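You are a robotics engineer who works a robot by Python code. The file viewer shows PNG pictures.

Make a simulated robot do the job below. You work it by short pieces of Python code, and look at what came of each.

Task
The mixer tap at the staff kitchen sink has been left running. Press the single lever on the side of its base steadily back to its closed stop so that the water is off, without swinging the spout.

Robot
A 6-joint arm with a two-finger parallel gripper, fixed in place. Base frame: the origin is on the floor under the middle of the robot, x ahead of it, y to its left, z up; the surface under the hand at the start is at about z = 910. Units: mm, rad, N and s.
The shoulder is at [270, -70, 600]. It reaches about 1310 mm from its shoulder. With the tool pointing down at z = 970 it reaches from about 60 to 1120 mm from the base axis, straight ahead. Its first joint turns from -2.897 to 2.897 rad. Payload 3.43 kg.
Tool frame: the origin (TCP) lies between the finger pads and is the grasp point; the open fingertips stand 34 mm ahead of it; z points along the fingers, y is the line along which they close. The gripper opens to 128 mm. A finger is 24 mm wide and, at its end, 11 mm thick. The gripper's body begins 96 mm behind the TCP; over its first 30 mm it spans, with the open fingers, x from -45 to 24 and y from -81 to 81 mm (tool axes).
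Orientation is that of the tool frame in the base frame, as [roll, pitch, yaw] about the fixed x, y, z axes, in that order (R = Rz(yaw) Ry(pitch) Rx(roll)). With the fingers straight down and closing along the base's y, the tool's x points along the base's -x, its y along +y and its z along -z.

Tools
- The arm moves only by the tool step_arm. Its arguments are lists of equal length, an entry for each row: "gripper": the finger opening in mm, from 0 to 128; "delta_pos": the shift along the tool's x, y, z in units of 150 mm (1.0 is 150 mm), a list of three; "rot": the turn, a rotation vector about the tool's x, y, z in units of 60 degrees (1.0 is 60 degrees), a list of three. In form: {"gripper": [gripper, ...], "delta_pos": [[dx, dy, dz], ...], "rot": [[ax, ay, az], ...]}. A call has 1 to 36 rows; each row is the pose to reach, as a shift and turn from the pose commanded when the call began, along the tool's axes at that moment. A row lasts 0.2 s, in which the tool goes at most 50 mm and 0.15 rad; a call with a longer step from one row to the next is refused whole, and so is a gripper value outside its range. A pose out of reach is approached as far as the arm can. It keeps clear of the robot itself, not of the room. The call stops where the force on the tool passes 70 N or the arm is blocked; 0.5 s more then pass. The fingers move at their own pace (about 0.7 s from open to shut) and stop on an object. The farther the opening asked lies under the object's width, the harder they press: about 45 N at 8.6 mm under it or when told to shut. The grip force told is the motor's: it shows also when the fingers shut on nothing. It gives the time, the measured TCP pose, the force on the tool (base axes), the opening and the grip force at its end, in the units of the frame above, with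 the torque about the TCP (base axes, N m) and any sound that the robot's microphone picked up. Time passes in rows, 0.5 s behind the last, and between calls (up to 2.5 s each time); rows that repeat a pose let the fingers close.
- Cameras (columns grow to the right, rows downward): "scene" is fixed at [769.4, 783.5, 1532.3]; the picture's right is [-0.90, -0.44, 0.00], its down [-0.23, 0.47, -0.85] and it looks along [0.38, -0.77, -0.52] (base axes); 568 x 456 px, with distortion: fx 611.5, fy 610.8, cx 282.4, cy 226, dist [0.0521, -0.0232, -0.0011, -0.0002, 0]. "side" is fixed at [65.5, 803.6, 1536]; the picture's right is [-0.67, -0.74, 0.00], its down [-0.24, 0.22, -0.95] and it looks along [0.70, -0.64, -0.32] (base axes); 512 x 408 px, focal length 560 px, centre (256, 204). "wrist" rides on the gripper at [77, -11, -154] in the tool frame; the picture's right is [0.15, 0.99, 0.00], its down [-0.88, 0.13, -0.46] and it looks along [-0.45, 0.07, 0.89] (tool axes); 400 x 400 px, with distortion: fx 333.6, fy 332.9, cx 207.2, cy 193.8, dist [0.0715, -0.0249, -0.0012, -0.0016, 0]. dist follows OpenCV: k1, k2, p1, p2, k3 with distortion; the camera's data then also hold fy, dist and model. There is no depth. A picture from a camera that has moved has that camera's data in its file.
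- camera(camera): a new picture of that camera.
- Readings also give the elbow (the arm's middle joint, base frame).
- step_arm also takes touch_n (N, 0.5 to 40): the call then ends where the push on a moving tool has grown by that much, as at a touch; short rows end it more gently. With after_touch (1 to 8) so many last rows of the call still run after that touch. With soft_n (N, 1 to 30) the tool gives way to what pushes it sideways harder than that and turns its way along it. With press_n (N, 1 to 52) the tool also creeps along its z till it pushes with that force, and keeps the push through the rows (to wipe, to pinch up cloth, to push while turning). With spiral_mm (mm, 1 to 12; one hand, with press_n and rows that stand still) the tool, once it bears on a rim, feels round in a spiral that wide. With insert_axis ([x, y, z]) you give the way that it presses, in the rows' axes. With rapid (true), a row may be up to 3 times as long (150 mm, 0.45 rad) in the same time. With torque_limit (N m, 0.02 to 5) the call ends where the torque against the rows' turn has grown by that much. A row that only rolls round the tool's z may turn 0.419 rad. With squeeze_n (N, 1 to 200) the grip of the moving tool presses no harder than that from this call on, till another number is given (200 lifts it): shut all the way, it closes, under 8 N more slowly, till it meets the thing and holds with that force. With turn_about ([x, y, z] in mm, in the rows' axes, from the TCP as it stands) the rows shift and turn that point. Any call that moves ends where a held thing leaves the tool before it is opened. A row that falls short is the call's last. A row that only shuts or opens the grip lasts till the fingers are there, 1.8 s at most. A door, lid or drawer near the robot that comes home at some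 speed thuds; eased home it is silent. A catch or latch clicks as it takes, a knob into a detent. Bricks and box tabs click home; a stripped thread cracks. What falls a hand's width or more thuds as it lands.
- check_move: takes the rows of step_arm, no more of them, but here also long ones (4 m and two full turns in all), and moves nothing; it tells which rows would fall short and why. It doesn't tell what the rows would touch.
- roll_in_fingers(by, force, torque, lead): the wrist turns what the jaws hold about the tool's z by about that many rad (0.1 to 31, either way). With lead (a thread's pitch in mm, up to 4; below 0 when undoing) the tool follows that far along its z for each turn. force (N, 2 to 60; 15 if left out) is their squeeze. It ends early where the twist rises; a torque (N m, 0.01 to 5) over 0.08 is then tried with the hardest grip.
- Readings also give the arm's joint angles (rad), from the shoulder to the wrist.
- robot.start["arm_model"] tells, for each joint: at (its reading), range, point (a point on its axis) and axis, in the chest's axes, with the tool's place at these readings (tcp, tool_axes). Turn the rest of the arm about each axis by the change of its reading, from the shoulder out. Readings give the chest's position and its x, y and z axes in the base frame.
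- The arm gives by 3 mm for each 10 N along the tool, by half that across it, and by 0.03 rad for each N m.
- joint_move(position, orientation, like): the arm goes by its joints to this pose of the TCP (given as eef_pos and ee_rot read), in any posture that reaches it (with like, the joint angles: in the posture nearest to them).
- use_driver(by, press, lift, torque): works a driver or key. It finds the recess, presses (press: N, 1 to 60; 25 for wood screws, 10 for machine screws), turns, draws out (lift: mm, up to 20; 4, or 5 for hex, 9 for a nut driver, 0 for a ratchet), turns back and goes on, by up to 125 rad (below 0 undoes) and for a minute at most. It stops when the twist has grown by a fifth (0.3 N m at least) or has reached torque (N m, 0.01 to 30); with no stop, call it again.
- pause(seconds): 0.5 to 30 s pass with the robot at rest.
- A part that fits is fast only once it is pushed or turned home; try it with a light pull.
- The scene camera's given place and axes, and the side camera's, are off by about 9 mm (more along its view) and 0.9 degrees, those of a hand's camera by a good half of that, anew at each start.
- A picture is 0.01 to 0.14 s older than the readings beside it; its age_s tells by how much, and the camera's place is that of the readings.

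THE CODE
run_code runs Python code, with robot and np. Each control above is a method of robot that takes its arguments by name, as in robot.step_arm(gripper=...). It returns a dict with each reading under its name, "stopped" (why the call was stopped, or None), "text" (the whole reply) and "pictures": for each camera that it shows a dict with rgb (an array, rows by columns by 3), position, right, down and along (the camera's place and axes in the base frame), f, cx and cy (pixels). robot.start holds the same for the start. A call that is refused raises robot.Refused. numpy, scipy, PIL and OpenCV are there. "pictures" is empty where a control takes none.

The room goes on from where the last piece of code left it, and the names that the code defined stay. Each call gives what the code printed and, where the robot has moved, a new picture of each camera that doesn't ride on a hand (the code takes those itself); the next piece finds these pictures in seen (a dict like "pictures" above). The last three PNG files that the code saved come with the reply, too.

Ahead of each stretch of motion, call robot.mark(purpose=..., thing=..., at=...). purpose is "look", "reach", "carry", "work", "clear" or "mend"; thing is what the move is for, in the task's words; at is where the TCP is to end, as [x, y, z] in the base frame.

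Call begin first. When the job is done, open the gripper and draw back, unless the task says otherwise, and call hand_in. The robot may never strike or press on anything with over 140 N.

Request:
begin()

```text
The code runs in /workdir/runs/start0.
time_s: 0.0
eef_pos: [611.9, -162.7, 1157.9]
ee_rot: [3.139, 0.002, -3.14]
wrist_force: [-0.7, -0.7, 1.1]
ft_torque: [0.0, 0.03, 0.01]
finger_gap: 127.8
grip_force: 0.0
joint angles: [0.267, -0.209, 0.0, 1.36, 0.003, 1.99, -0.267]
elbow: [202.7, -48.5, 1172.0]
chest position: [271.3, -0.5, 597.2]
chest axes: [[1.0, 0.0004, -0.0012], [-0.0004, 1.0, 0.0008], [0.0012, -0.0008, 1.0]]
at 0 s; pictures: scene, side
```

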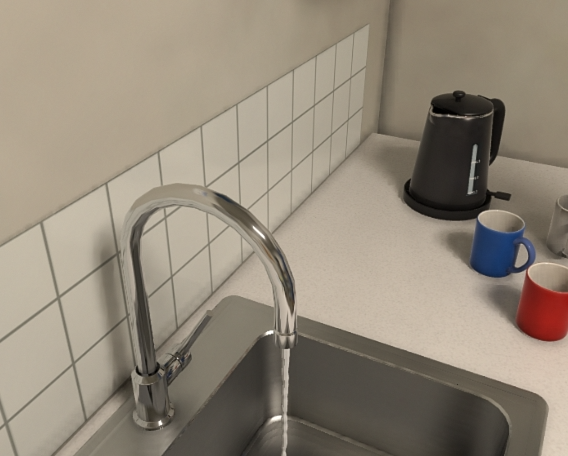

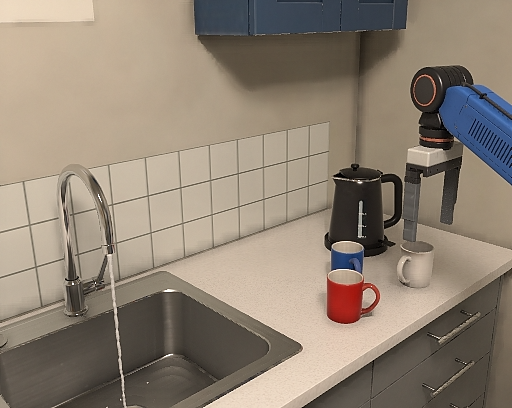

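```python
from PIL import Image
import cv2
print(robot.start.keys())
print(robot.start['text'])
print(robot.start['arm_model'])
P={}
for c in ['scene','side','wrist']:
    r=robot.camera(camera=c)
    p=r['pictures'][c]; P[c]=p
    print(c,{k:v for k,v in p.items() if k!='rgb'})
def crop(p,box,s,name):
    im=Image.fromarray(p['rgb']).crop(box); im=im.resize((im.width*s,im.height*s),Image.BICUBIC); im.save(name)
crop(P['scene'],(110,290,250,440),7,'a.png')
crop(P['side'],(45,225,145,335),9,'b.png')
crop(P['wrist'],(0,0,400,400),2,'c.png')
```

```text
dict_keys(['stopped', 'text', 'time_s', 'eef_pos', 'ee_rot', 'wrist_force', 'ft_torque', 'finger_gap', 'grip_force', 'joint angles', 'elbow', 'chest position', 'chest axes', 'pictures', 'arm_model'])
time_s: 0.0
eef_pos: [611.9, -162.7, 1157.9]
ee_rot: [3.139, 0.002, -3.14]
wrist_force: [-0.7, -0.7, 1.1]
ft_torque: [0.0, 0.03, 0.01]
finger_gap: 127.8
grip_force: 0.0
joint angles: [0.267, -0.209, 0.0, 1.36, 0.003, 1.99, -0.267]
elbow: [202.7, -48.5, 1172.0]
chest position: [271.3, -0.5, 597.2]
chest axes: [[1.0, 0.0004, -0.0012], [-0.0004, 1.0, 0.0008], [0.0012, -0.0008, 1.0]]
{'at': [0.26686, -0.20909, 0.0, 1.35961, 0.00279, 1.98915, -0.26669], 'range': [[-2.86234, 2.86234], [-1.46608, 2.05949], [0.0, 0.0], [0.03491, 2.56563], [-2.86234, 2.86234], [-2.00713, 2.00713], [-3.00197, 3.00197]], 'point': [[-0.5, -69.6, -163.4], [-0.8, -69.5, 1.6], [-35.3, -60.0, 169.5], [-73.7, -49.3, 570.7], [45.9, -82.0, 675.6], [337.7, -161.7, 811.3], [338.0, -161.6, 741.3]], 'axis': [[0.0012, -0.0008, -1.0], [0.2637, 0.9646, -0.0004], [0.0, 0.0, 0.0], [0.2637, 0.9646, -0.0004], [0.8801, -0.2404, 0.4093], [0.2626, 0.9649, 0.0021], [0.0039, 0.0011, -1.0]], 'slides': [False, False, False, False, False, False, False], 'tcp': [338.7, -161.4, 560.3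], 'tool_axes': [[-1.0, -0.0009, -0.0039], [-0.0009, 1.0, 0.0011], [0.0039, 0.0011, -1.0]]}
scene {'position': array([ 769.4,  783.5, 1532.3]), 'right': array([-0.8974, -0.4413,  0.    ]), 'down': array([-0.2292,  0.4661, -0.8545]), 'along': array([ 0.3771, -0.7668, -0.5194]), 'f': 611.5, 'cx': 282.4, 'cy': 226.0, 'fy': 610.8, 'dist': array([ 0.0521, -0.0232, -0.0011, -0.0002,  0.    ]), 'model': 'radial', 'age_s': 0.044}
side {'position': array([  65.5,  803.6, 1536. ]), 'right': array([-0.674 , -0.7387,  0.    ]), 'down': array([-0.236 ,  0.2154, -0.9476]), 'along': array([ 0.7   , -0.6387, -0.3195]), 'f': 560.5, 'cx': 256.0, 'cy': 204.0, 'age_s': 0.038}
wrist {'position': array([ 534. , -176.4, 1308.5]), 'right': array([-0.1462,  0.9892,  0.0026]), 'down': array([0.8797, 0.1288, 0.4577]), 'along': array([ 0.4524,  0.0692, -0.8891]), 'f': 333.6, 'cx': 207.2, 'cy': 193.8, 'fy': 332.9, 'dist': array([ 0.0715, -0.0249, -0.0012, -0.0016,  0.    ]), 'model': 'radial', 'age_s': 0.033}
at 0 s; pictures: a.png, b.png, c.png
```

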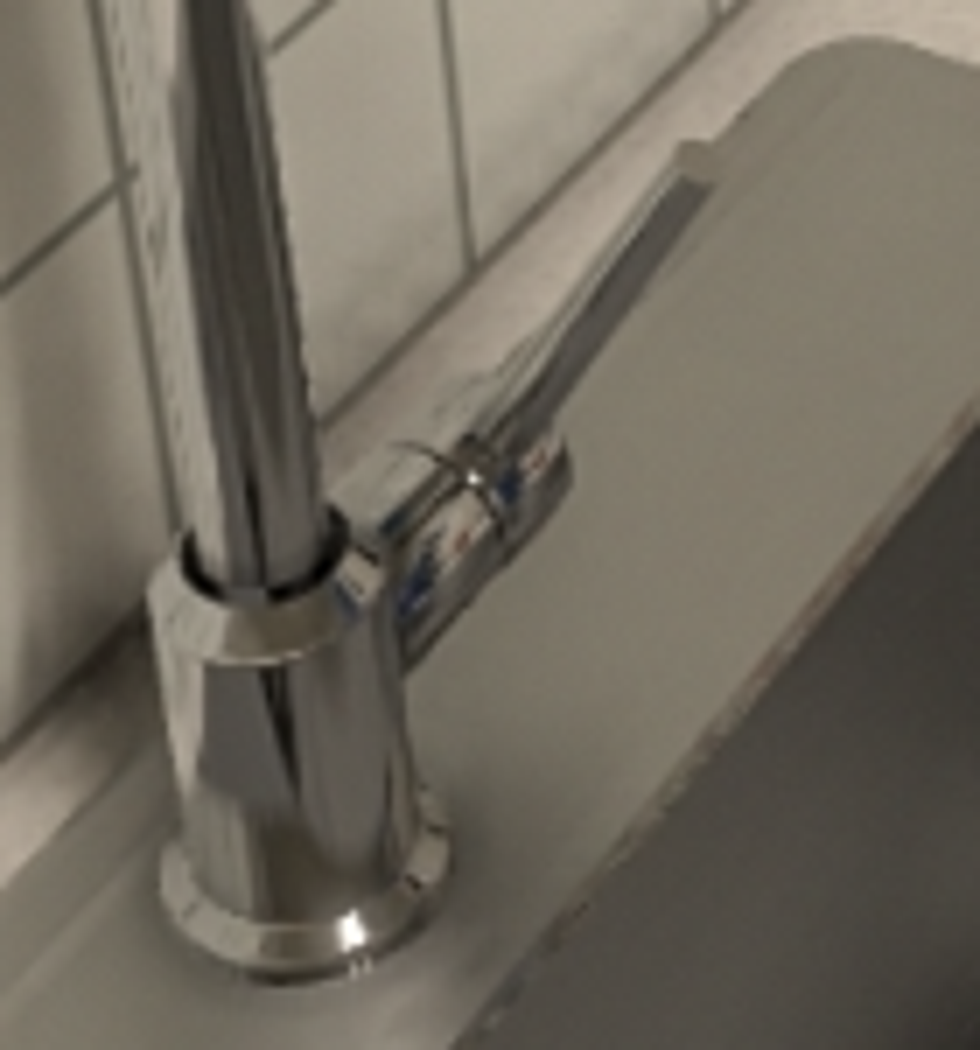

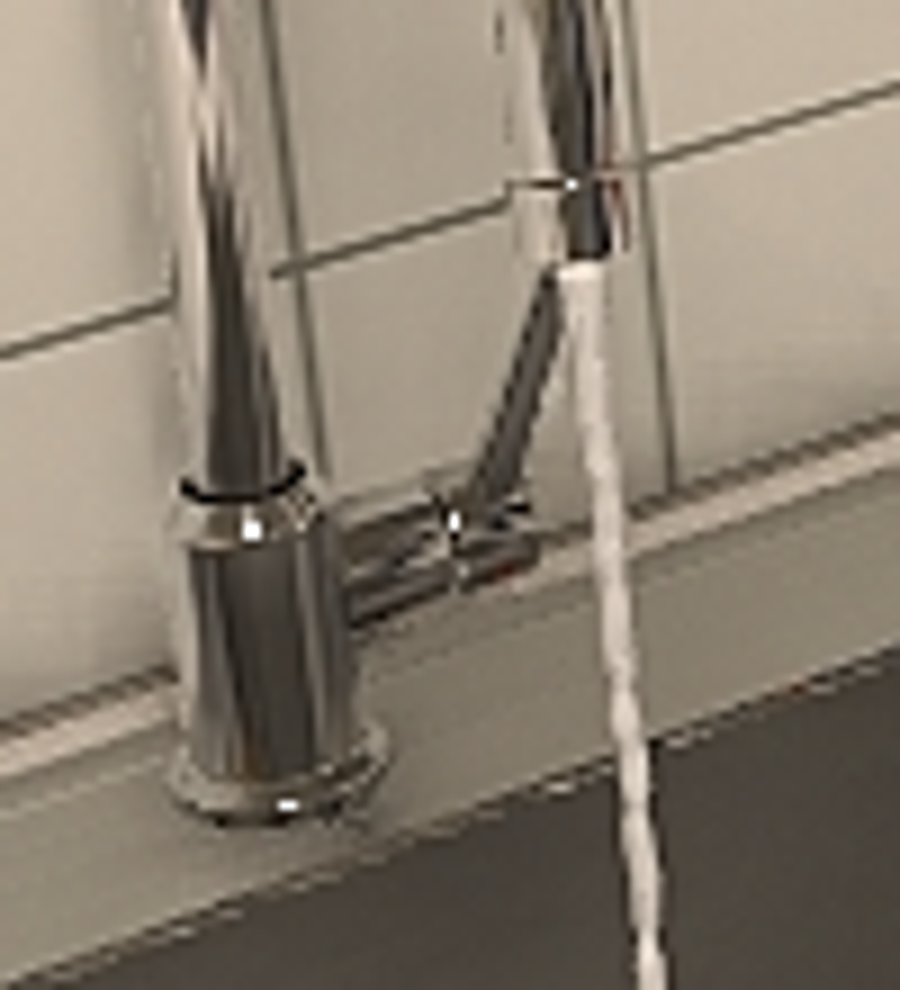

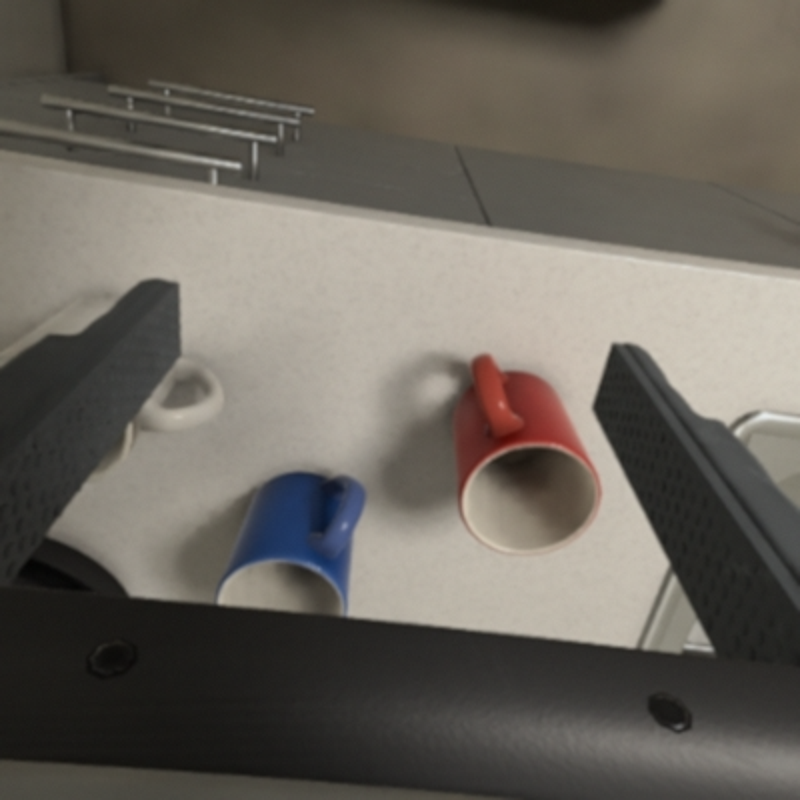

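```python
def ray(p,u,v):
    K=np.array([[p['f'],0,p['cx']],[0,p.get('fy',p['f']),p['cy']],[0,0,1]])
    d=p.get('dist',np.zeros(5))
    x,y=cv2.undistortPoints(np.array([[[u,v]]],float),K,np.array(d,float))[0,0]
    r=x*p['right']+y*p['down']+p['along']
    return np.array(p['position'],float),r/np.linalg.norm(r)
def proj(p,X):
    X=np.atleast_2d(X).astype(float)-p['position']
    c=np.stack([X@p['right'],X@p['down'],X@p['along']],1)
    K=np.array([[p['f'],0,p['cx']],[0,p.get('fy',p['f']),p['cy']],[0,0,1]])
    return cv2.projectPoints(c,np.zeros(3),np.zeros(3),K,np.array(p.get('dist',np.zeros(5)),float))[0][:,0]
def tri(*rs):
    A=np.zeros((3,3));b=np.zeros(3)
    for o,d in rs:
        M=np.eye(3)-np.outer(d,d);A+=M;b+=M@o
    X=np.linalg.solve(A,b)
    return X,[round(float(np.linalg.norm(np.cross(X-o,d))),1) for o,d in rs]
def onz(r,z):
    o,d=r;return o+d*(z-o[2])/d[2]
def onx(r,x):
    o,d=r;return o+d*(x-o[0])/d[0]
np.set_printoptions(precision=3,suppress=True)
A=lambda x,y:ray(P['scene'],110+x/7-.5,290+y/7-.5)
B=lambda x,y:ray(P['side'],45+x/9-.5,225+y/9-.5)
print('base',tri(A(305,865),B(280,762)),onz(A(305,865),912),onz(B(280,762),912))
print('collar',tri(A(263,535),B(243,475)))
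print('tip',tri(A(697,160),B(562,262)))
print('lever root',tri(A(505,430),B(485,505)))
print('outlet',tri(ray(P['scene'],286,344),B(575,258)))
print('top',tri(ray(P['scene'],190,195),ray(P['side'],77,170)))
crop(P['scene'],(90,160,330,456),4,'a.png')
crop(P['side'],(0,140,200,408),4,'b.png')
```

```text
base (array([1169.845,  350.541,  904.638]), [3.8, 3.8]) [1163.955  360.16   912.   ] [1160.467  351.196  912.   ]
collar (array([1170.512,  349.519,  984.981]), [1.9, 1.9])
tip (array([1116.175,  286.01 , 1041.836]), [0.6, 0.6])
lever root (array([1162.9  ,  289.757,  961.063]), [0.2, 0.2])
outlet (array([ 974.517,  355.161, 1106.265]), [3.8, 3.8])
top (array([1083.55 ,  348.887, 1247.97 ]), [1.3, 1.3])
at 0 s; pictures: a.png, b.png
```

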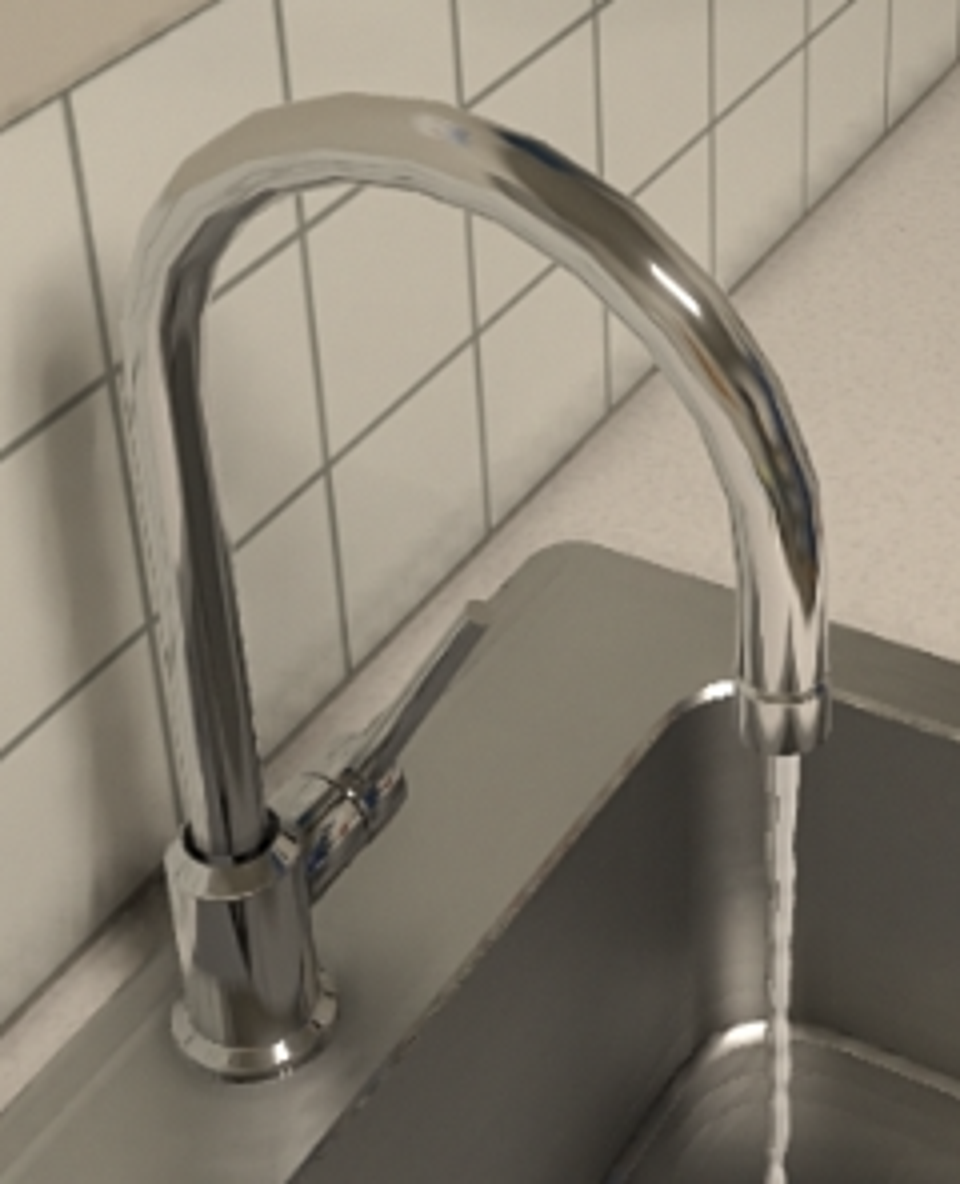

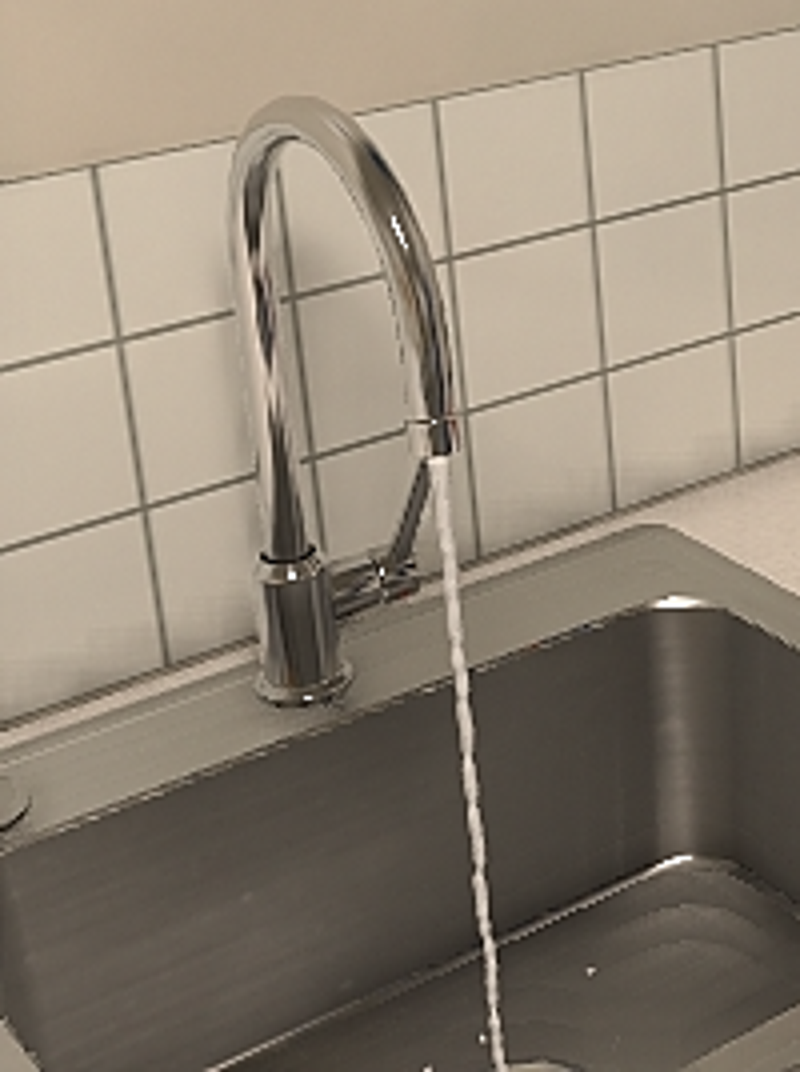

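```python
from scipy.spatial.transform import Rotation as Rot
def pose(r): return np.array(r['eef_pos'],float),Rot.from_euler('xyz',r['ee_rot']).as_matrix()
p0,R0=pose(robot.start)
for s in (-1,1): print('finger in side',proj(P['side'],p0+R0@np.array([0,s*69.5,34])))
print('wall foot',onz(ray(P['scene'],90+490/4,160+530/4),910),onz(ray(P['side'],615/4,140+512/4),910))
print('red mug',tri(ray(P['scene'],550,277),ray(P['side'],345,276)))
print('blue mug',tri(ray(P['scene'],501,221),ray(P['side'],347,247)))
print('kettle',tri(ray(P['scene'],459,94),ray(P['side'],355,166)))
yaw,pit=np.radians(32),np.radians(34)
zt=np.array([np.cos(pit)*np.cos(yaw),np.cos(pit)*np.sin(yaw),-np.sin(pit)]);yt=np.array([-np.sin(yaw),np.cos(yaw),0]);xt=np.cross(yt,zt)
R1=np.stack([xt,yt,zt],1)
edge=np.array([-12,0,34.])
p1=np.array([1070,284,1026.])-R1@edge
print(p1)
def rows(pa,Ra,ps,Rs,gs):
    return dict(gripper=[float(g) for g in gs],delta_pos=[(Ra.T@(p-pa)/150).tolist() for p in ps],rot=[(Rot.from_matrix(Ra.T@R).as_rotvec()/(np.pi/3)).tolist() for R in Rs])
n=22
t=np.arange(1,n+1)/n; s=3*t**2-2*t**3
rv=Rot.from_matrix(R0.T@R1).as_rotvec()
ctrl=np.array([850,130,1130.])
ps=[(1-a)**2*p0+2*a*(1-a)*ctrl+a*a*p1 for a in s]
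tr=np.clip(t/0.85,0,1); sr=3*tr**2-2*tr**3
Rs=[R0@Rot.from_rotvec(rv*a).as_matrix() for a in sr]
gs=np.clip(128*(1-t/0.6),0,128)
mv=rows(p0,R0,ps,Rs,gs)
print(np.linalg.norm(np.diff([p0]+ps,axis=0),axis=1).max())
print(robot.check_move(**mv)['text'])
crop(P['side'],(390,50,512,270),5,'a.png')
```

```text
finger in side [[445.093 222.396]]
finger in side [[407.708 239.196]]
wall foot [1231.416  106.979  910.   ] [1230.57   102.009  910.   ]
red mug (array([740.451, -64.546, 999.079]), [9.4, 9.4])
blue mug (array([ 831.721, -185.855, 1004.84 ]), [7.3, 7.3])
kettle (array([ 966.163, -376.978, 1145.622]), [5.6, 5.6])
[1040.405  265.507 1035.064]
43.108315038191165
every row is in reach
at 0 s; pictures: scene, side, a.png
```

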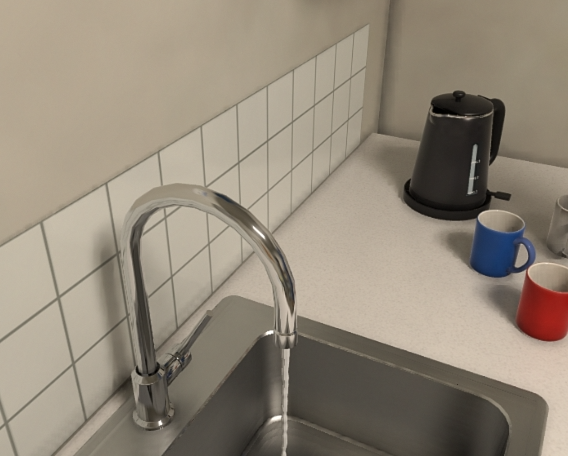

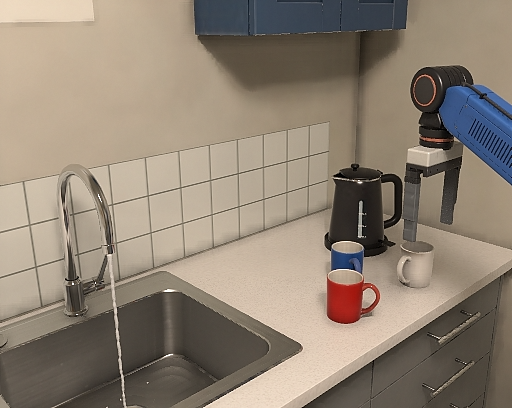

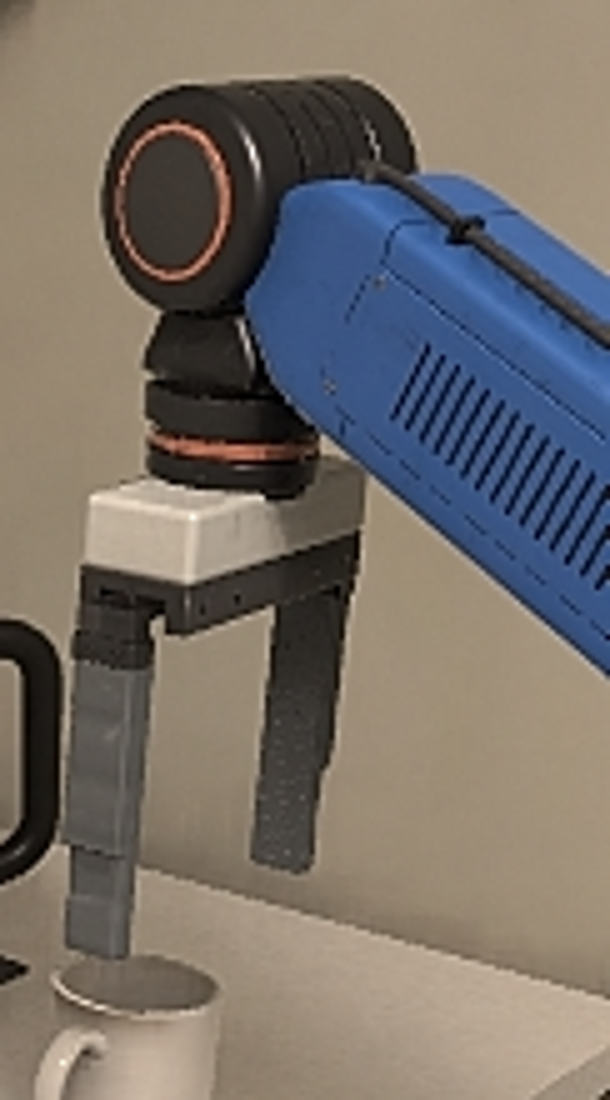

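```python
robot.mark(purpose='reach',thing='tap lever',at=p1.round(1).tolist())
r=robot.step_arm(**mv); print(r['text'])
pc,Rc=p1.copy(),R1.copy()
Q={c:robot.camera(camera=c)['pictures'][c] for c in ['scene','side','wrist']}
crop(Q['wrist'],(0,0,400,400),3,'a.png')
crop(Q['scene'],(110,270,330,440),5,'b.png')
crop(Q['side'],(45,200,205,335),7,'c.png')
```

```text
time_s: 5.7
eef_pos: [1039.5, 264.1, 1033.5]
ee_rot: [3.139, 0.974, -2.586]
wrist_force: [0.1, 0.0, 0.2]
ft_torque: [-0.01, 0.05, 0.03]
finger_gap: 0.0
grip_force: 34.6
joint angles: [-0.361, 0.173, 0.0, 1.445, 0.304, 0.578, -0.367]
elbow: [405.5, -18.6, 1156.5]
joints allow a turn about the tool's z of: [3.316, -2.618]
chest position: [271.6, -0.2, 597.0]
chest axes: [[1.0, 0.0, -0.0017], [0.0, 1.0, 0.0001], [0.0017, -0.0001, 1.0]]
at 6 s; pictures: scene, side, a.png, b.png, c.png
```

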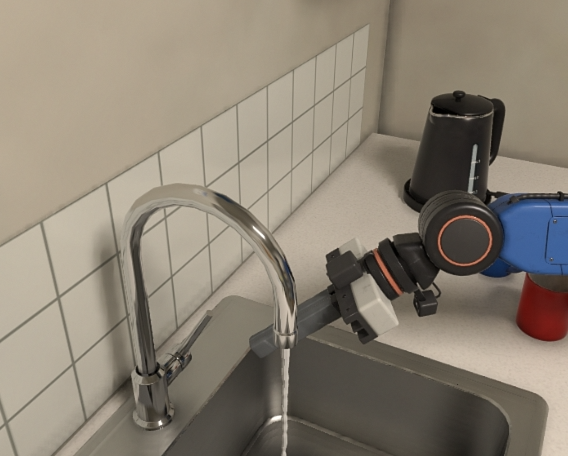

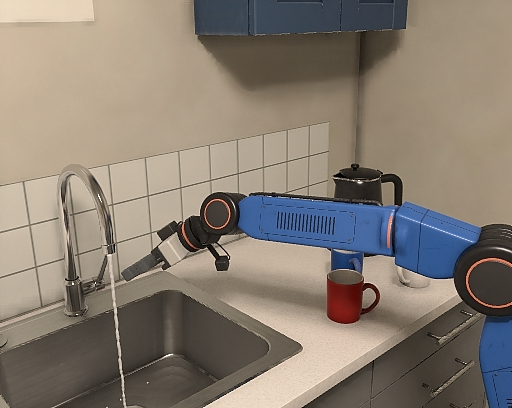

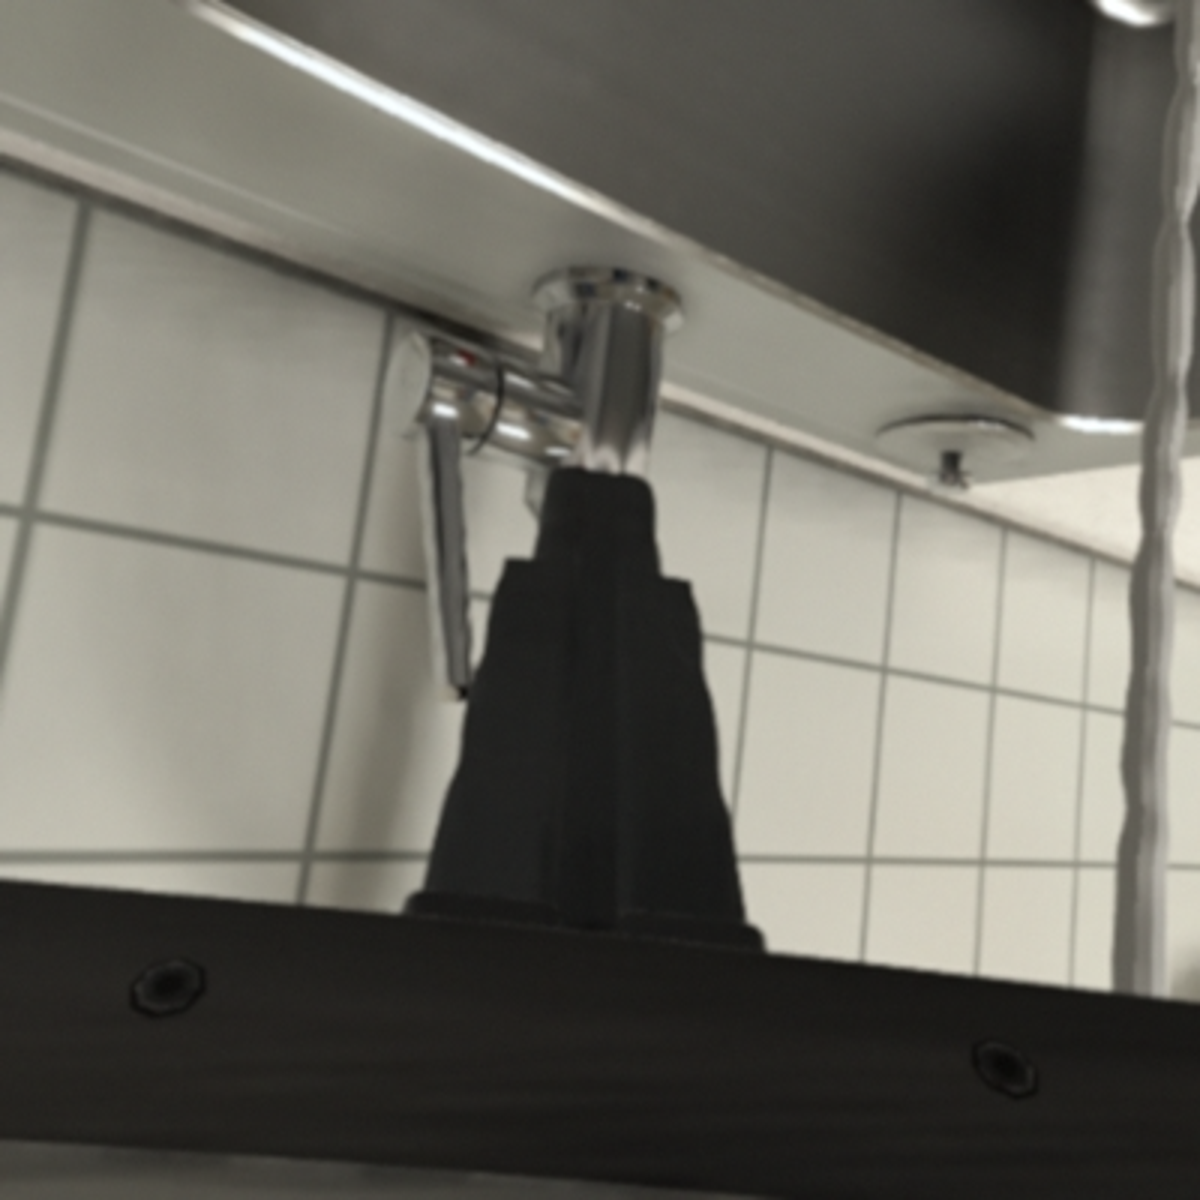

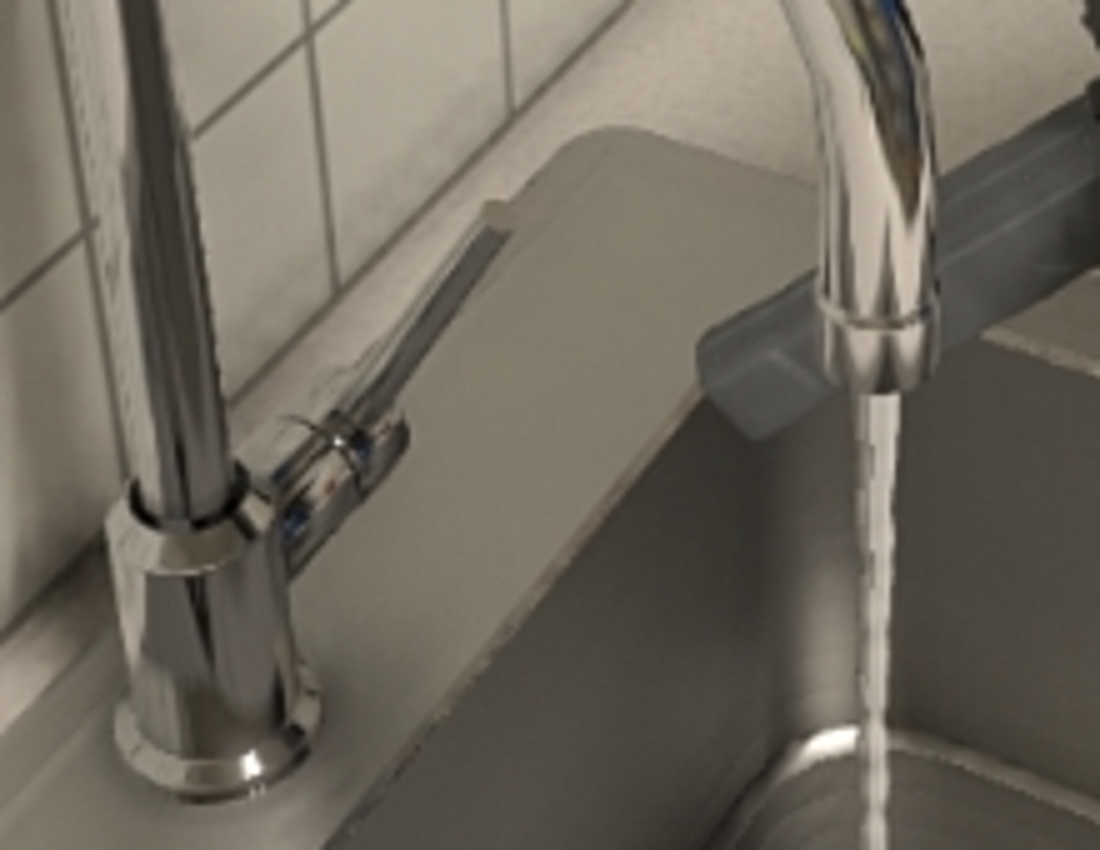

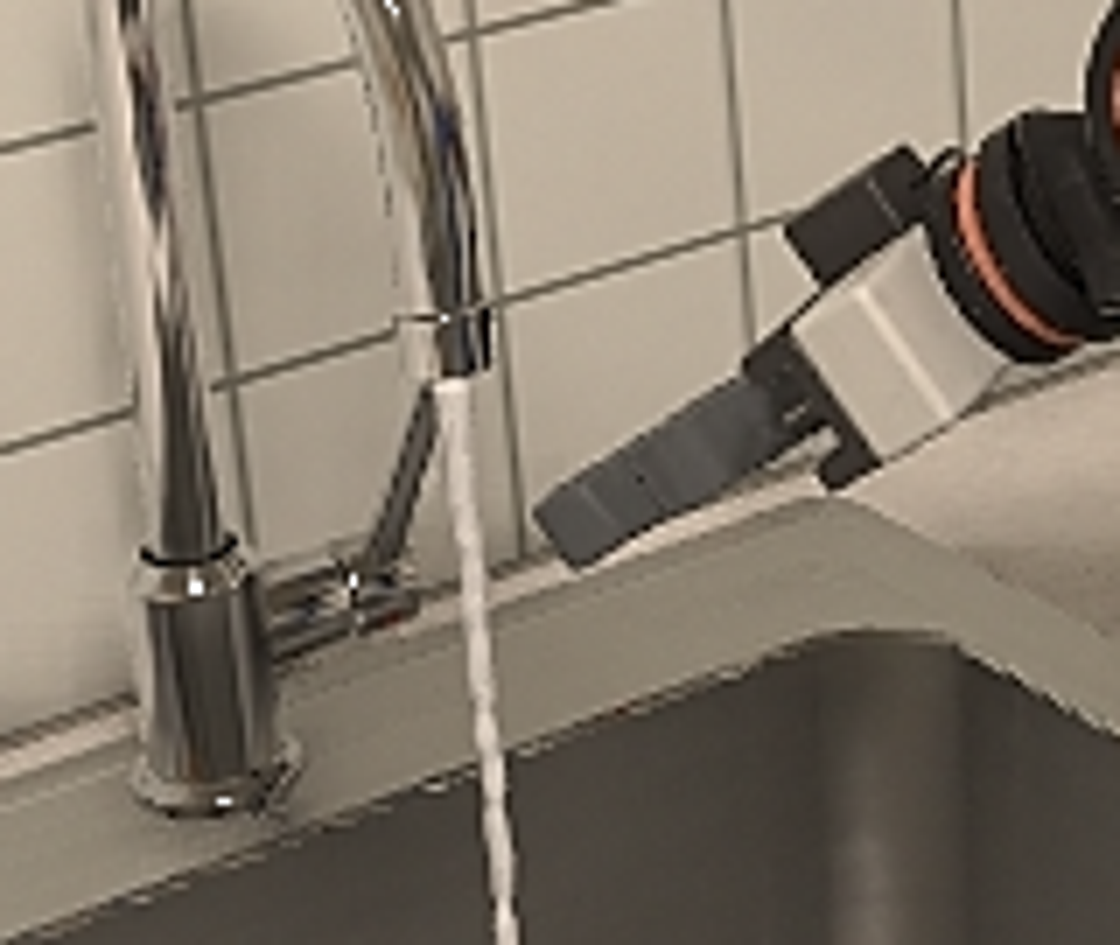

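```python
pm,Rm=pose(r)
A=lambda x,y:ray(Q['scene'],110+x/5-.5,270+y/5-.5)
B=lambda x,y:ray(Q['side'],45+x/7-.5,200+y/7-.5)
W=lambda x,y:ray(Q['wrist'],x/3-.5,y/3-.5)
for c in [(-12,-11,34),(-12,11,34),(12,11,34),(12,-11,34)]:
    X=pm+Rm@np.array(c)
    print(c,X,(proj(Q['scene'],X)+.5-[110,270])*5,(proj(Q['side'],X)+.5-[45,200])*7,(proj(Q['wrist'],X)+.5)*3)
print('finger corner',tri(A(754,442),B(577,570),W(653,478)),tri(A(754,442),W(653,478)))
for nme,a,b,w in [('tip',(498,214),(437,380),(456,697)),('root',(362,405),(378,570),(440,425)),('base',(218,718),(218,768),(607,305))]:
    print(nme,tri(A(*a),B(*b),W(*w)),tri(A(*a),W(*w)))
print('hub end',onx(W(410,385),1168))
crop(Q['wrist'],(110,80,240,250),7,'a.png')
```

```text
(-12, -11, 34) [1074.898  273.232 1024.302] [[669.862 283.46 ]] [[543.935 461.322]] [[563.983 546.85 ]]
(-12, 11, 34) [1063.254  291.898 1024.334] [[673.966 342.219]] [[508.505 490.823]] [[668.372 560.604]]
(12, 11, 34) [1051.795  284.784 1004.483] [[730.659 399.168]] [[553.576 555.517]] [[688.488 453.002]]
(12, -11, 34) [1063.439  266.118 1004.451] [[725.247 339.859]] [[588.175 525.012]] [[578.365 437.599]]
finger corner (array([1047.85 ,  281.866, 1002.228]), [9.4, 3.0, 11.1]) (array([1049.172,  283.566, 1003.518]), [10.1, 10.1])
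tip (array([1117.482,  283.269, 1047.308]), [6.6, 6.1, 12.7]) (array([1117.879,  282.462, 1050.423]), [9.6, 9.6])
root (array([1163.145,  289.02 ,  968.6  ]), [5.8, 7.6, 13.2]) (array([1163.631,  288.83 ,  973.025]), [9.4, 9.4])
base (array([1174.08 ,  348.512,  908.768]), [9.1, 4.5, 12.1]) (array([1175.446,  350.167,  910.739]), [10.4, 10.4])
hub end [1168.     273.373  970.979]
at 6 s; pictures: a.png
```

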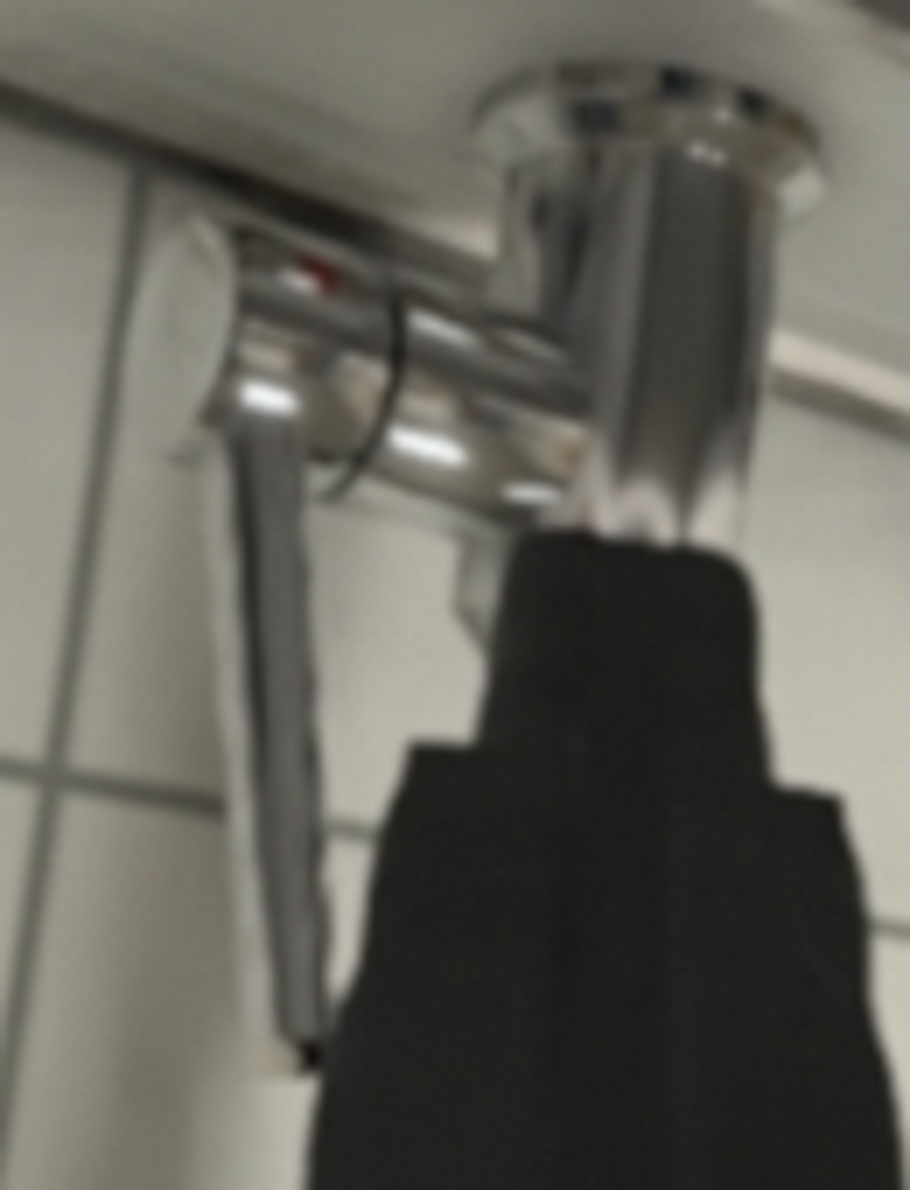

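```python
from scipy.optimize import least_squares
a_=lambda x,y:(110+x/5-.5,270+y/5-.5)
a4=lambda x,y:(90+x/4-.5,160+y/4-.5)
b_=lambda x,y:(45+x/7-.5,200+y/7-.5)
b4=lambda x,y:(x/4-.5,140+y/4-.5)
w_=lambda x,y:(x/3-.5,y/3-.5)
w0=lambda x,y:(x/2-.5,y/2-.5)
cams={'scene':(Q['scene'],0),'side':(Q['side'],1),'w':(Q['wrist'],2),'w0':(P['wrist'],2)}
def corr(p,d):
    C=np.stack([p['right'],p['down'],p['along']],1);q=dict(p)
    q['position']=p['position']+C@d[:3];C=C@Rot.from_rotvec(d[3:]).as_matrix()
    q['right'],q['down'],q['along']=C.T;return q
T=lambda *c:pm+Rm@np.array(c);T0=lambda *c:p0+R0@np.array(c)
known=[('scene',T(12,11,34),a_(754,442)),('scene',T(-12,11,34),a_(699,386)),('side',T(12,11,34),b_(577,572)),('side',T(-12,11,34),b_(531,513)),
('w',T(12,-11,34),w_(550,466)),('w',T(12,11,34),w_(655,479)),
('w0',T0(12,-64,34),w0(180,283)),('w0',T0(-12,-64,34),w0(181,352)),('w0',T0(12,64,34),w0(613,344)),('w0',T0(-12,64,34),w0(594,407)),
('side',T0(0,75,34),(390+90/5-.5,50+953/5-.5)),('side',T0(0,-64,34),(390+277/5-.5,50+868/5-.5))]
unk={'tip':([1117,284,1045],{'scene':a_(498,214),'w':w_(456,697)}),
'root':([1163,289,965],{'scene':a_(362,405),'side':b_(378,570),'w':w_(440,425)}),
'base':([1170,350,912],{'scene':a_(218,718),'side':b_(218,768),'w':w_(607,305)}),
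't1':([1230,207,1010],{'scene':a4(326,466),'side':b4(464,412),'w':w_(28,514)}),
't2':([1230,307,1010],{'scene':a_(92,226),'side':b_(238,381),'w':w_(353,572)}),
't3':([1230,307,1110],{'scene':a4(112,372),'side':b4(291,299),'w':w_(308,857)}),
't4':([1230,407,1010],{'side':b4(144,508),'w':w_(750,642)}),
't5':([1230,107,1010],{'scene':a4(477,329),'side':b4(604,371)}),
'red':([740,-64,1000],{'side':(345,276),'w0':w0(530,497)})}
names=list(unk)
def res(x):
    d=x[:18].reshape(3,6);X=x[18:].reshape(-1,3);o=[]
    cc={k:corr(p,d[i]) for k,(p,i) in cams.items()}
    for c,Xk,uv in known:o+=list((proj(cc[c],Xk)[0]-uv)/(1.5 if c[0]=='w' else .7))
    for nme,Xu in zip(names,X):
        for c,uv in unk[nme][1].items():o+=list((proj(cc[c],Xu)[0]-uv)/(.5 if nme[1].isdigit() else 1))
    for i,k in enumerate([1,1,.6]):o+=list(d[i,:3]/(k*np.array([6,6,10])))+list(d[i,3:]/(k*.01))
    o+=list((X[3:8,0]-X[3:8,0].mean())/1.5);z=X[[3,4,6,7],2];o+=list(z-z.mean())
    return np.array(o)
x0=np.r_[np.zeros(18),np.ravel([unk[k][0] for k in names])]
S=least_squares(res,x0,x_scale='jac');D=S.x[:18].reshape(3,6);print(D,S.cost,np.abs(S.fun).max())
sd=np.sqrt(np.diag(np.linalg.inv(S.jac.T@S.jac)))[18:].reshape(-1,3)
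for k,X,e in zip(names,S.x[18:].reshape(-1,3),sd):print(k,X,e)
cw=corr(Q['wrist'],D[2]);cs=corr(Q['scene'],D[0]);cd=corr(Q['side'],D[1])
bx=S.x[18+6]
print('hub end',onx(ray(cw,*w_(407,383)),bx))
print('outlet',tri(ray(cs,*a_(880,365)),ray(cd,*b_(447,365))))
```

```text
[[-19.558  -0.088  38.624   0.003   0.023   0.022]
 [-20.399  10.55   -6.721   0.011   0.015   0.004]
 [ 10.04   -6.361   7.914  -0.015  -0.018  -0.003]] 671.8682336519289 20.435073723329122
tip [1117.756  283.3   1053.202] [1.284 0.89  0.772]
root [1160.972  288.294  978.145] [1.498 0.917 1.012]
base [1172.461  345.764  920.129] [1.595 1.095 1.296]
t1 [1227.18   201.459 1018.692] [1.62  0.887 0.869]
t2 [1229.66   295.594 1018.766] [1.468 0.841 0.894]
t3 [1229.845  296.171 1113.173] [1.495 0.89  0.926]
t4 [1188.665  431.155 1024.309] [1.487 1.194 0.935]
t5 [1221.239  110.422 1021.549] [1.901 1.744 1.196]
red [ 746.086  -76.79  1002.212] [1.919 1.385 2.317]
hub end [1172.461  280.806  967.085]
outlet (array([ 987.147,  352.379, 1109.425]), [1.2, 1.2])
at 6 s; pictures: none, as the robot has not moved
```

```python
for k in names[3:8]:
    print(k,{c:onx(ray(cams[c][0],*uv),1231).round(0) for c,uv in unk[k][1].items()})
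crop(Q['side'],(0,190,200,320),6,'a.png')
crop(Q['scene'],(40,200,240,380),6,'b.png')
```

```text
t1 {'scene': array([1231.,  210., 1011.]), 'side': array([1231.,  204., 1010.]), 'w': array([1231.,  194., 1021.])}
t2 {'scene': array([1231.,  307., 1011.]), 'side': array([1231.,  300., 1008.]), 'w': array([1231.,  289., 1020.])}
t3 {'scene': array([1231.,  307., 1110.]), 'side': array([1231.,  304., 1108.]), 'w': array([1231.,  289., 1115.])}
t4 {'side': array([1231.,  401., 1008.]), 'w': array([1231.,  477., 1019.])}
t5 {'scene': array([1231.,  108., 1011.]), 'side': array([1231.,  105., 1011.])}
at 6 s; pictures: a.png, b.png
```

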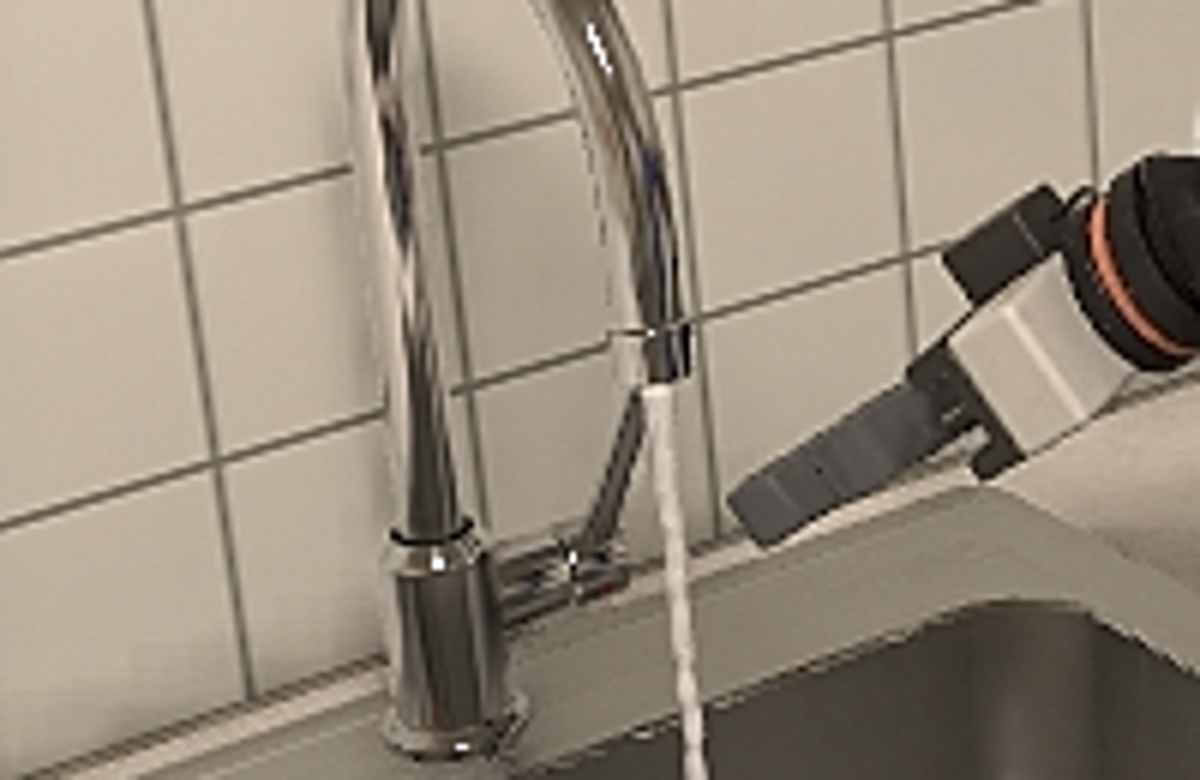

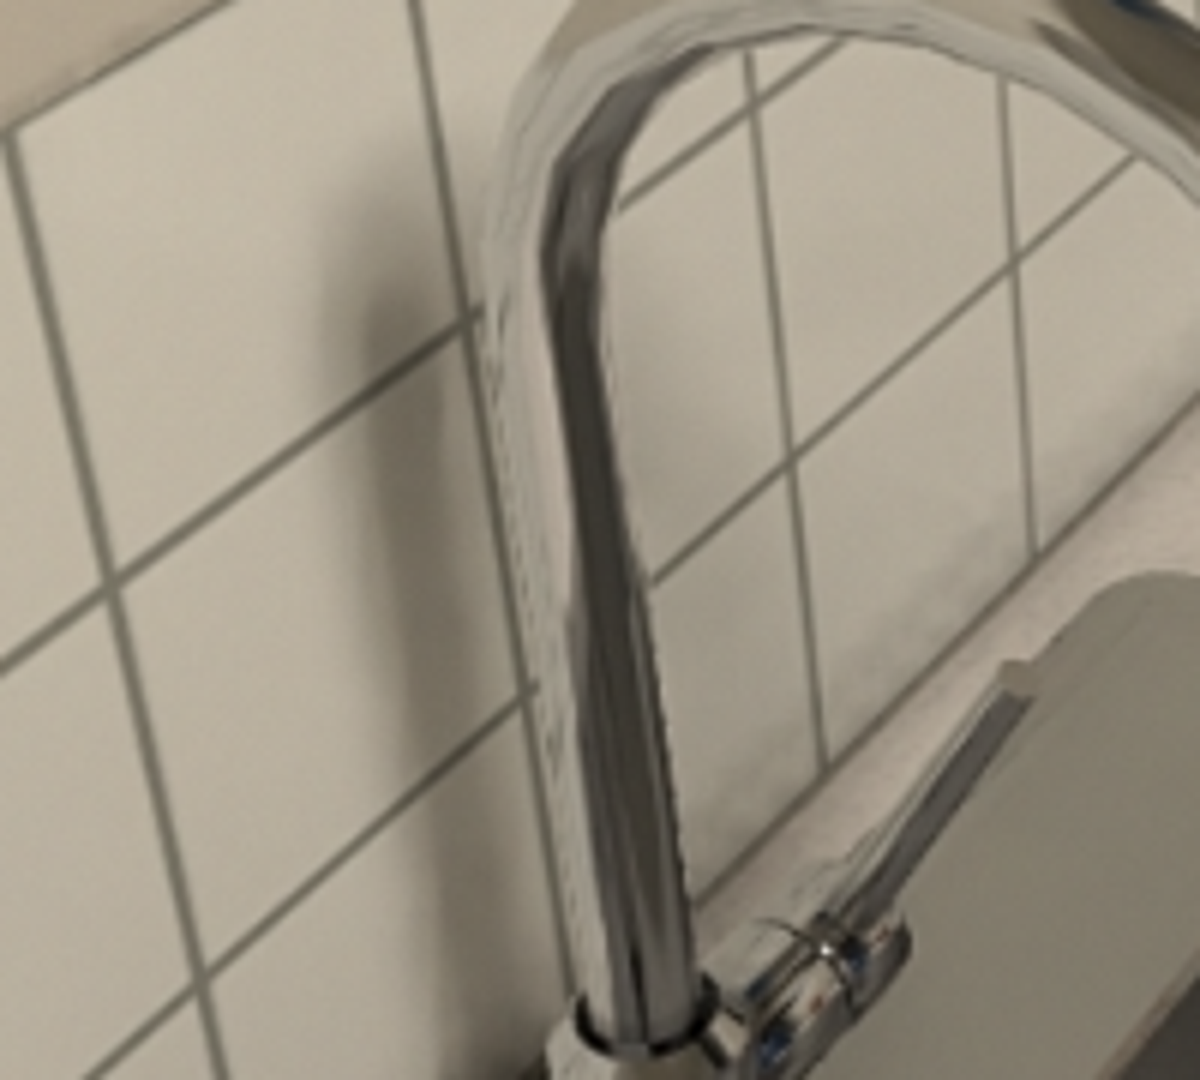

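```python
unk['t4']=([1230,407,1010],{'side':b4(144,508),'scene':(40+202/6-.5,200+983/6-.5)})
S=least_squares(res,x0,x_scale='jac');D=S.x[:18].reshape(3,6);print(D,S.cost,np.abs(S.fun).max())
print(S.fun.round(1))
sd=np.sqrt(np.diag(np.linalg.inv(S.jac.T@S.jac)))[18:].reshape(-1,3)
for k,X,e in zip(names,S.x[18:].reshape(-1,3),sd):print(k,X,e)
cw=corr(Q['wrist'],D[2]);cs=corr(Q['scene'],D[0]);cd=corr(Q['side'],D[1])
bx=S.x[18+6]
print('hub end',onx(ray(cw,*w_(407,383)),bx))
print('outlet',tri(ray(cs,*a_(880,365)),ray(cd,*b_(447,365))))
print(onx(ray(cw,*w_(750,642)),S.x[18+9]))
```

```text
[[-3.571 -6.63   1.36   0.005 -0.005 -0.005]
 [-3.268  0.121 -5.48   0.004  0.     0.012]
 [ 5.115 -3.257 -1.978 -0.001  0.009 -0.   ]] 27.28753885248889 2.5685032087180653
[ 0.3  0.2 -0.  -0.1 -0.7  1.3 -0.6  0.3 -1.3 -2.6 -0.4 -2.   0.4  0.3
  0.4  2.5  0.5  0.1 -0.4  2.  -0.2 -0.1 -0.5 -0.5 -0.  -1.2  0.5 -0.5
 -0.2  0.6  0.3 -2.2  0.2 -0.5  0.  -0.6 -0.3  0.7  0.1 -0.   0.2 -0.6
  0.2  0.2  0.3 -0.1  0.2  0.5 -0.8  0.1 -0.6  0.4 -0.5  0.1  1.2 -0.6
  0.3 -0.1 -0.1  0.1 -0.  -0.1 -0.1  0.7  0.6 -0.5  1.   1.   0.1  0.7
 -0.6 -1.1  0.1  0.5 -0.5 -0.5 -0.5  0.  -0.5  0.4  0.   1.2  1.4 -0.9
 -0.3 -0.1  1.5 -0.1  0.5 -0.4 -0.2 -0.2  0.4 -0.1 -0.2 -0.1  0.4]
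tip [1122.908  285.998 1053.842] [1.342 0.953 0.814]
root [1167.535  291.685  974.185] [1.562 0.975 1.081]
base [1176.638  351.773  913.344] [1.647 1.158 1.374]
t1 [1244.166  201.881 1014.984] [1.699 0.945 0.962]
t2 [1242.809  301.014 1014.933] [1.523 0.897 0.957]
t3 [1243.102  301.776 1114.788] [1.516 0.948 0.955]
t4 [1243.184  402.219 1014.995] [1.761 1.282 1.295]
t5 [1244.066  100.689 1015.501] [1.982 1.784 1.286]
red [ 743.498  -71.003 1004.525] [1.904 1.416 2.311]
hub end [1176.638  283.242  962.344]
outlet (array([ 982.51 ,  354.713, 1115.823]), [1.8, 1.8])
[1244.166  502.062 1012.888]
at 6 s; pictures: none, as the robot has not moved
```

```python
hub=np.array([1175,285,958.])
def arc(deg,rad=88):
    a=np.radians(deg)
    return hub+rad*np.array([-np.sin(a),0,np.cos(a)])-5.5*np.array([np.cos(a),0,np.sin(a)])-R1@edge
pa=arc(33)
ps=[pc+(pa-pc)*k/11 for k in range(1,12)]+[arc(d) for d in np.linspace(31,11,11)]
robot.mark(purpose='work',thing='tap lever',at=ps[-1].round(1).tolist())
r=robot.step_arm(**rows(pc,Rc,ps,[R1]*len(ps),[0]*len(ps)),touch_n=15); print(r['text'],ps[-1])
def look():
    global Q2
    Q2={c:robot.camera(camera=c)['pictures'][c] for c in ['scene','side','wrist']}
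    crop(Q2['wrist'],(0,0,400,400),2,'a.png')
    crop(Q2['scene'],(110,270,330,440),5,'b.png')
    crop(Q2['side'],(45,200,205,335),7,'c.png')
look()
```

```text
time_s: 10.5
eef_pos: [1120.5, 265.4, 1052.4]
ee_rot: [3.136, 0.97, -2.585]
wrist_force: [-2.6, -1.4, -2.7]
ft_torque: [-0.04, 0.1, 0.01]
finger_gap: 0.0
grip_force: 35.0
joint angles: [-0.323, 0.326, 0.0, 1.196, 0.314, 0.686, -0.38]
elbow: [486.8, 1.3, 1128.8]
joints allow a turn about the tool's z of: [3.316, -2.618]
chest position: [271.7, -0.1, 597.0]
chest axes: [[1.0, 0.0, -0.0019], [0.0, 1.0, 0.0001], [0.0019, -0.0001, 1.0]] [1123.215  266.507 1052.398]
at 11 s; pictures: scene, side, a.png, b.png, c.png
```

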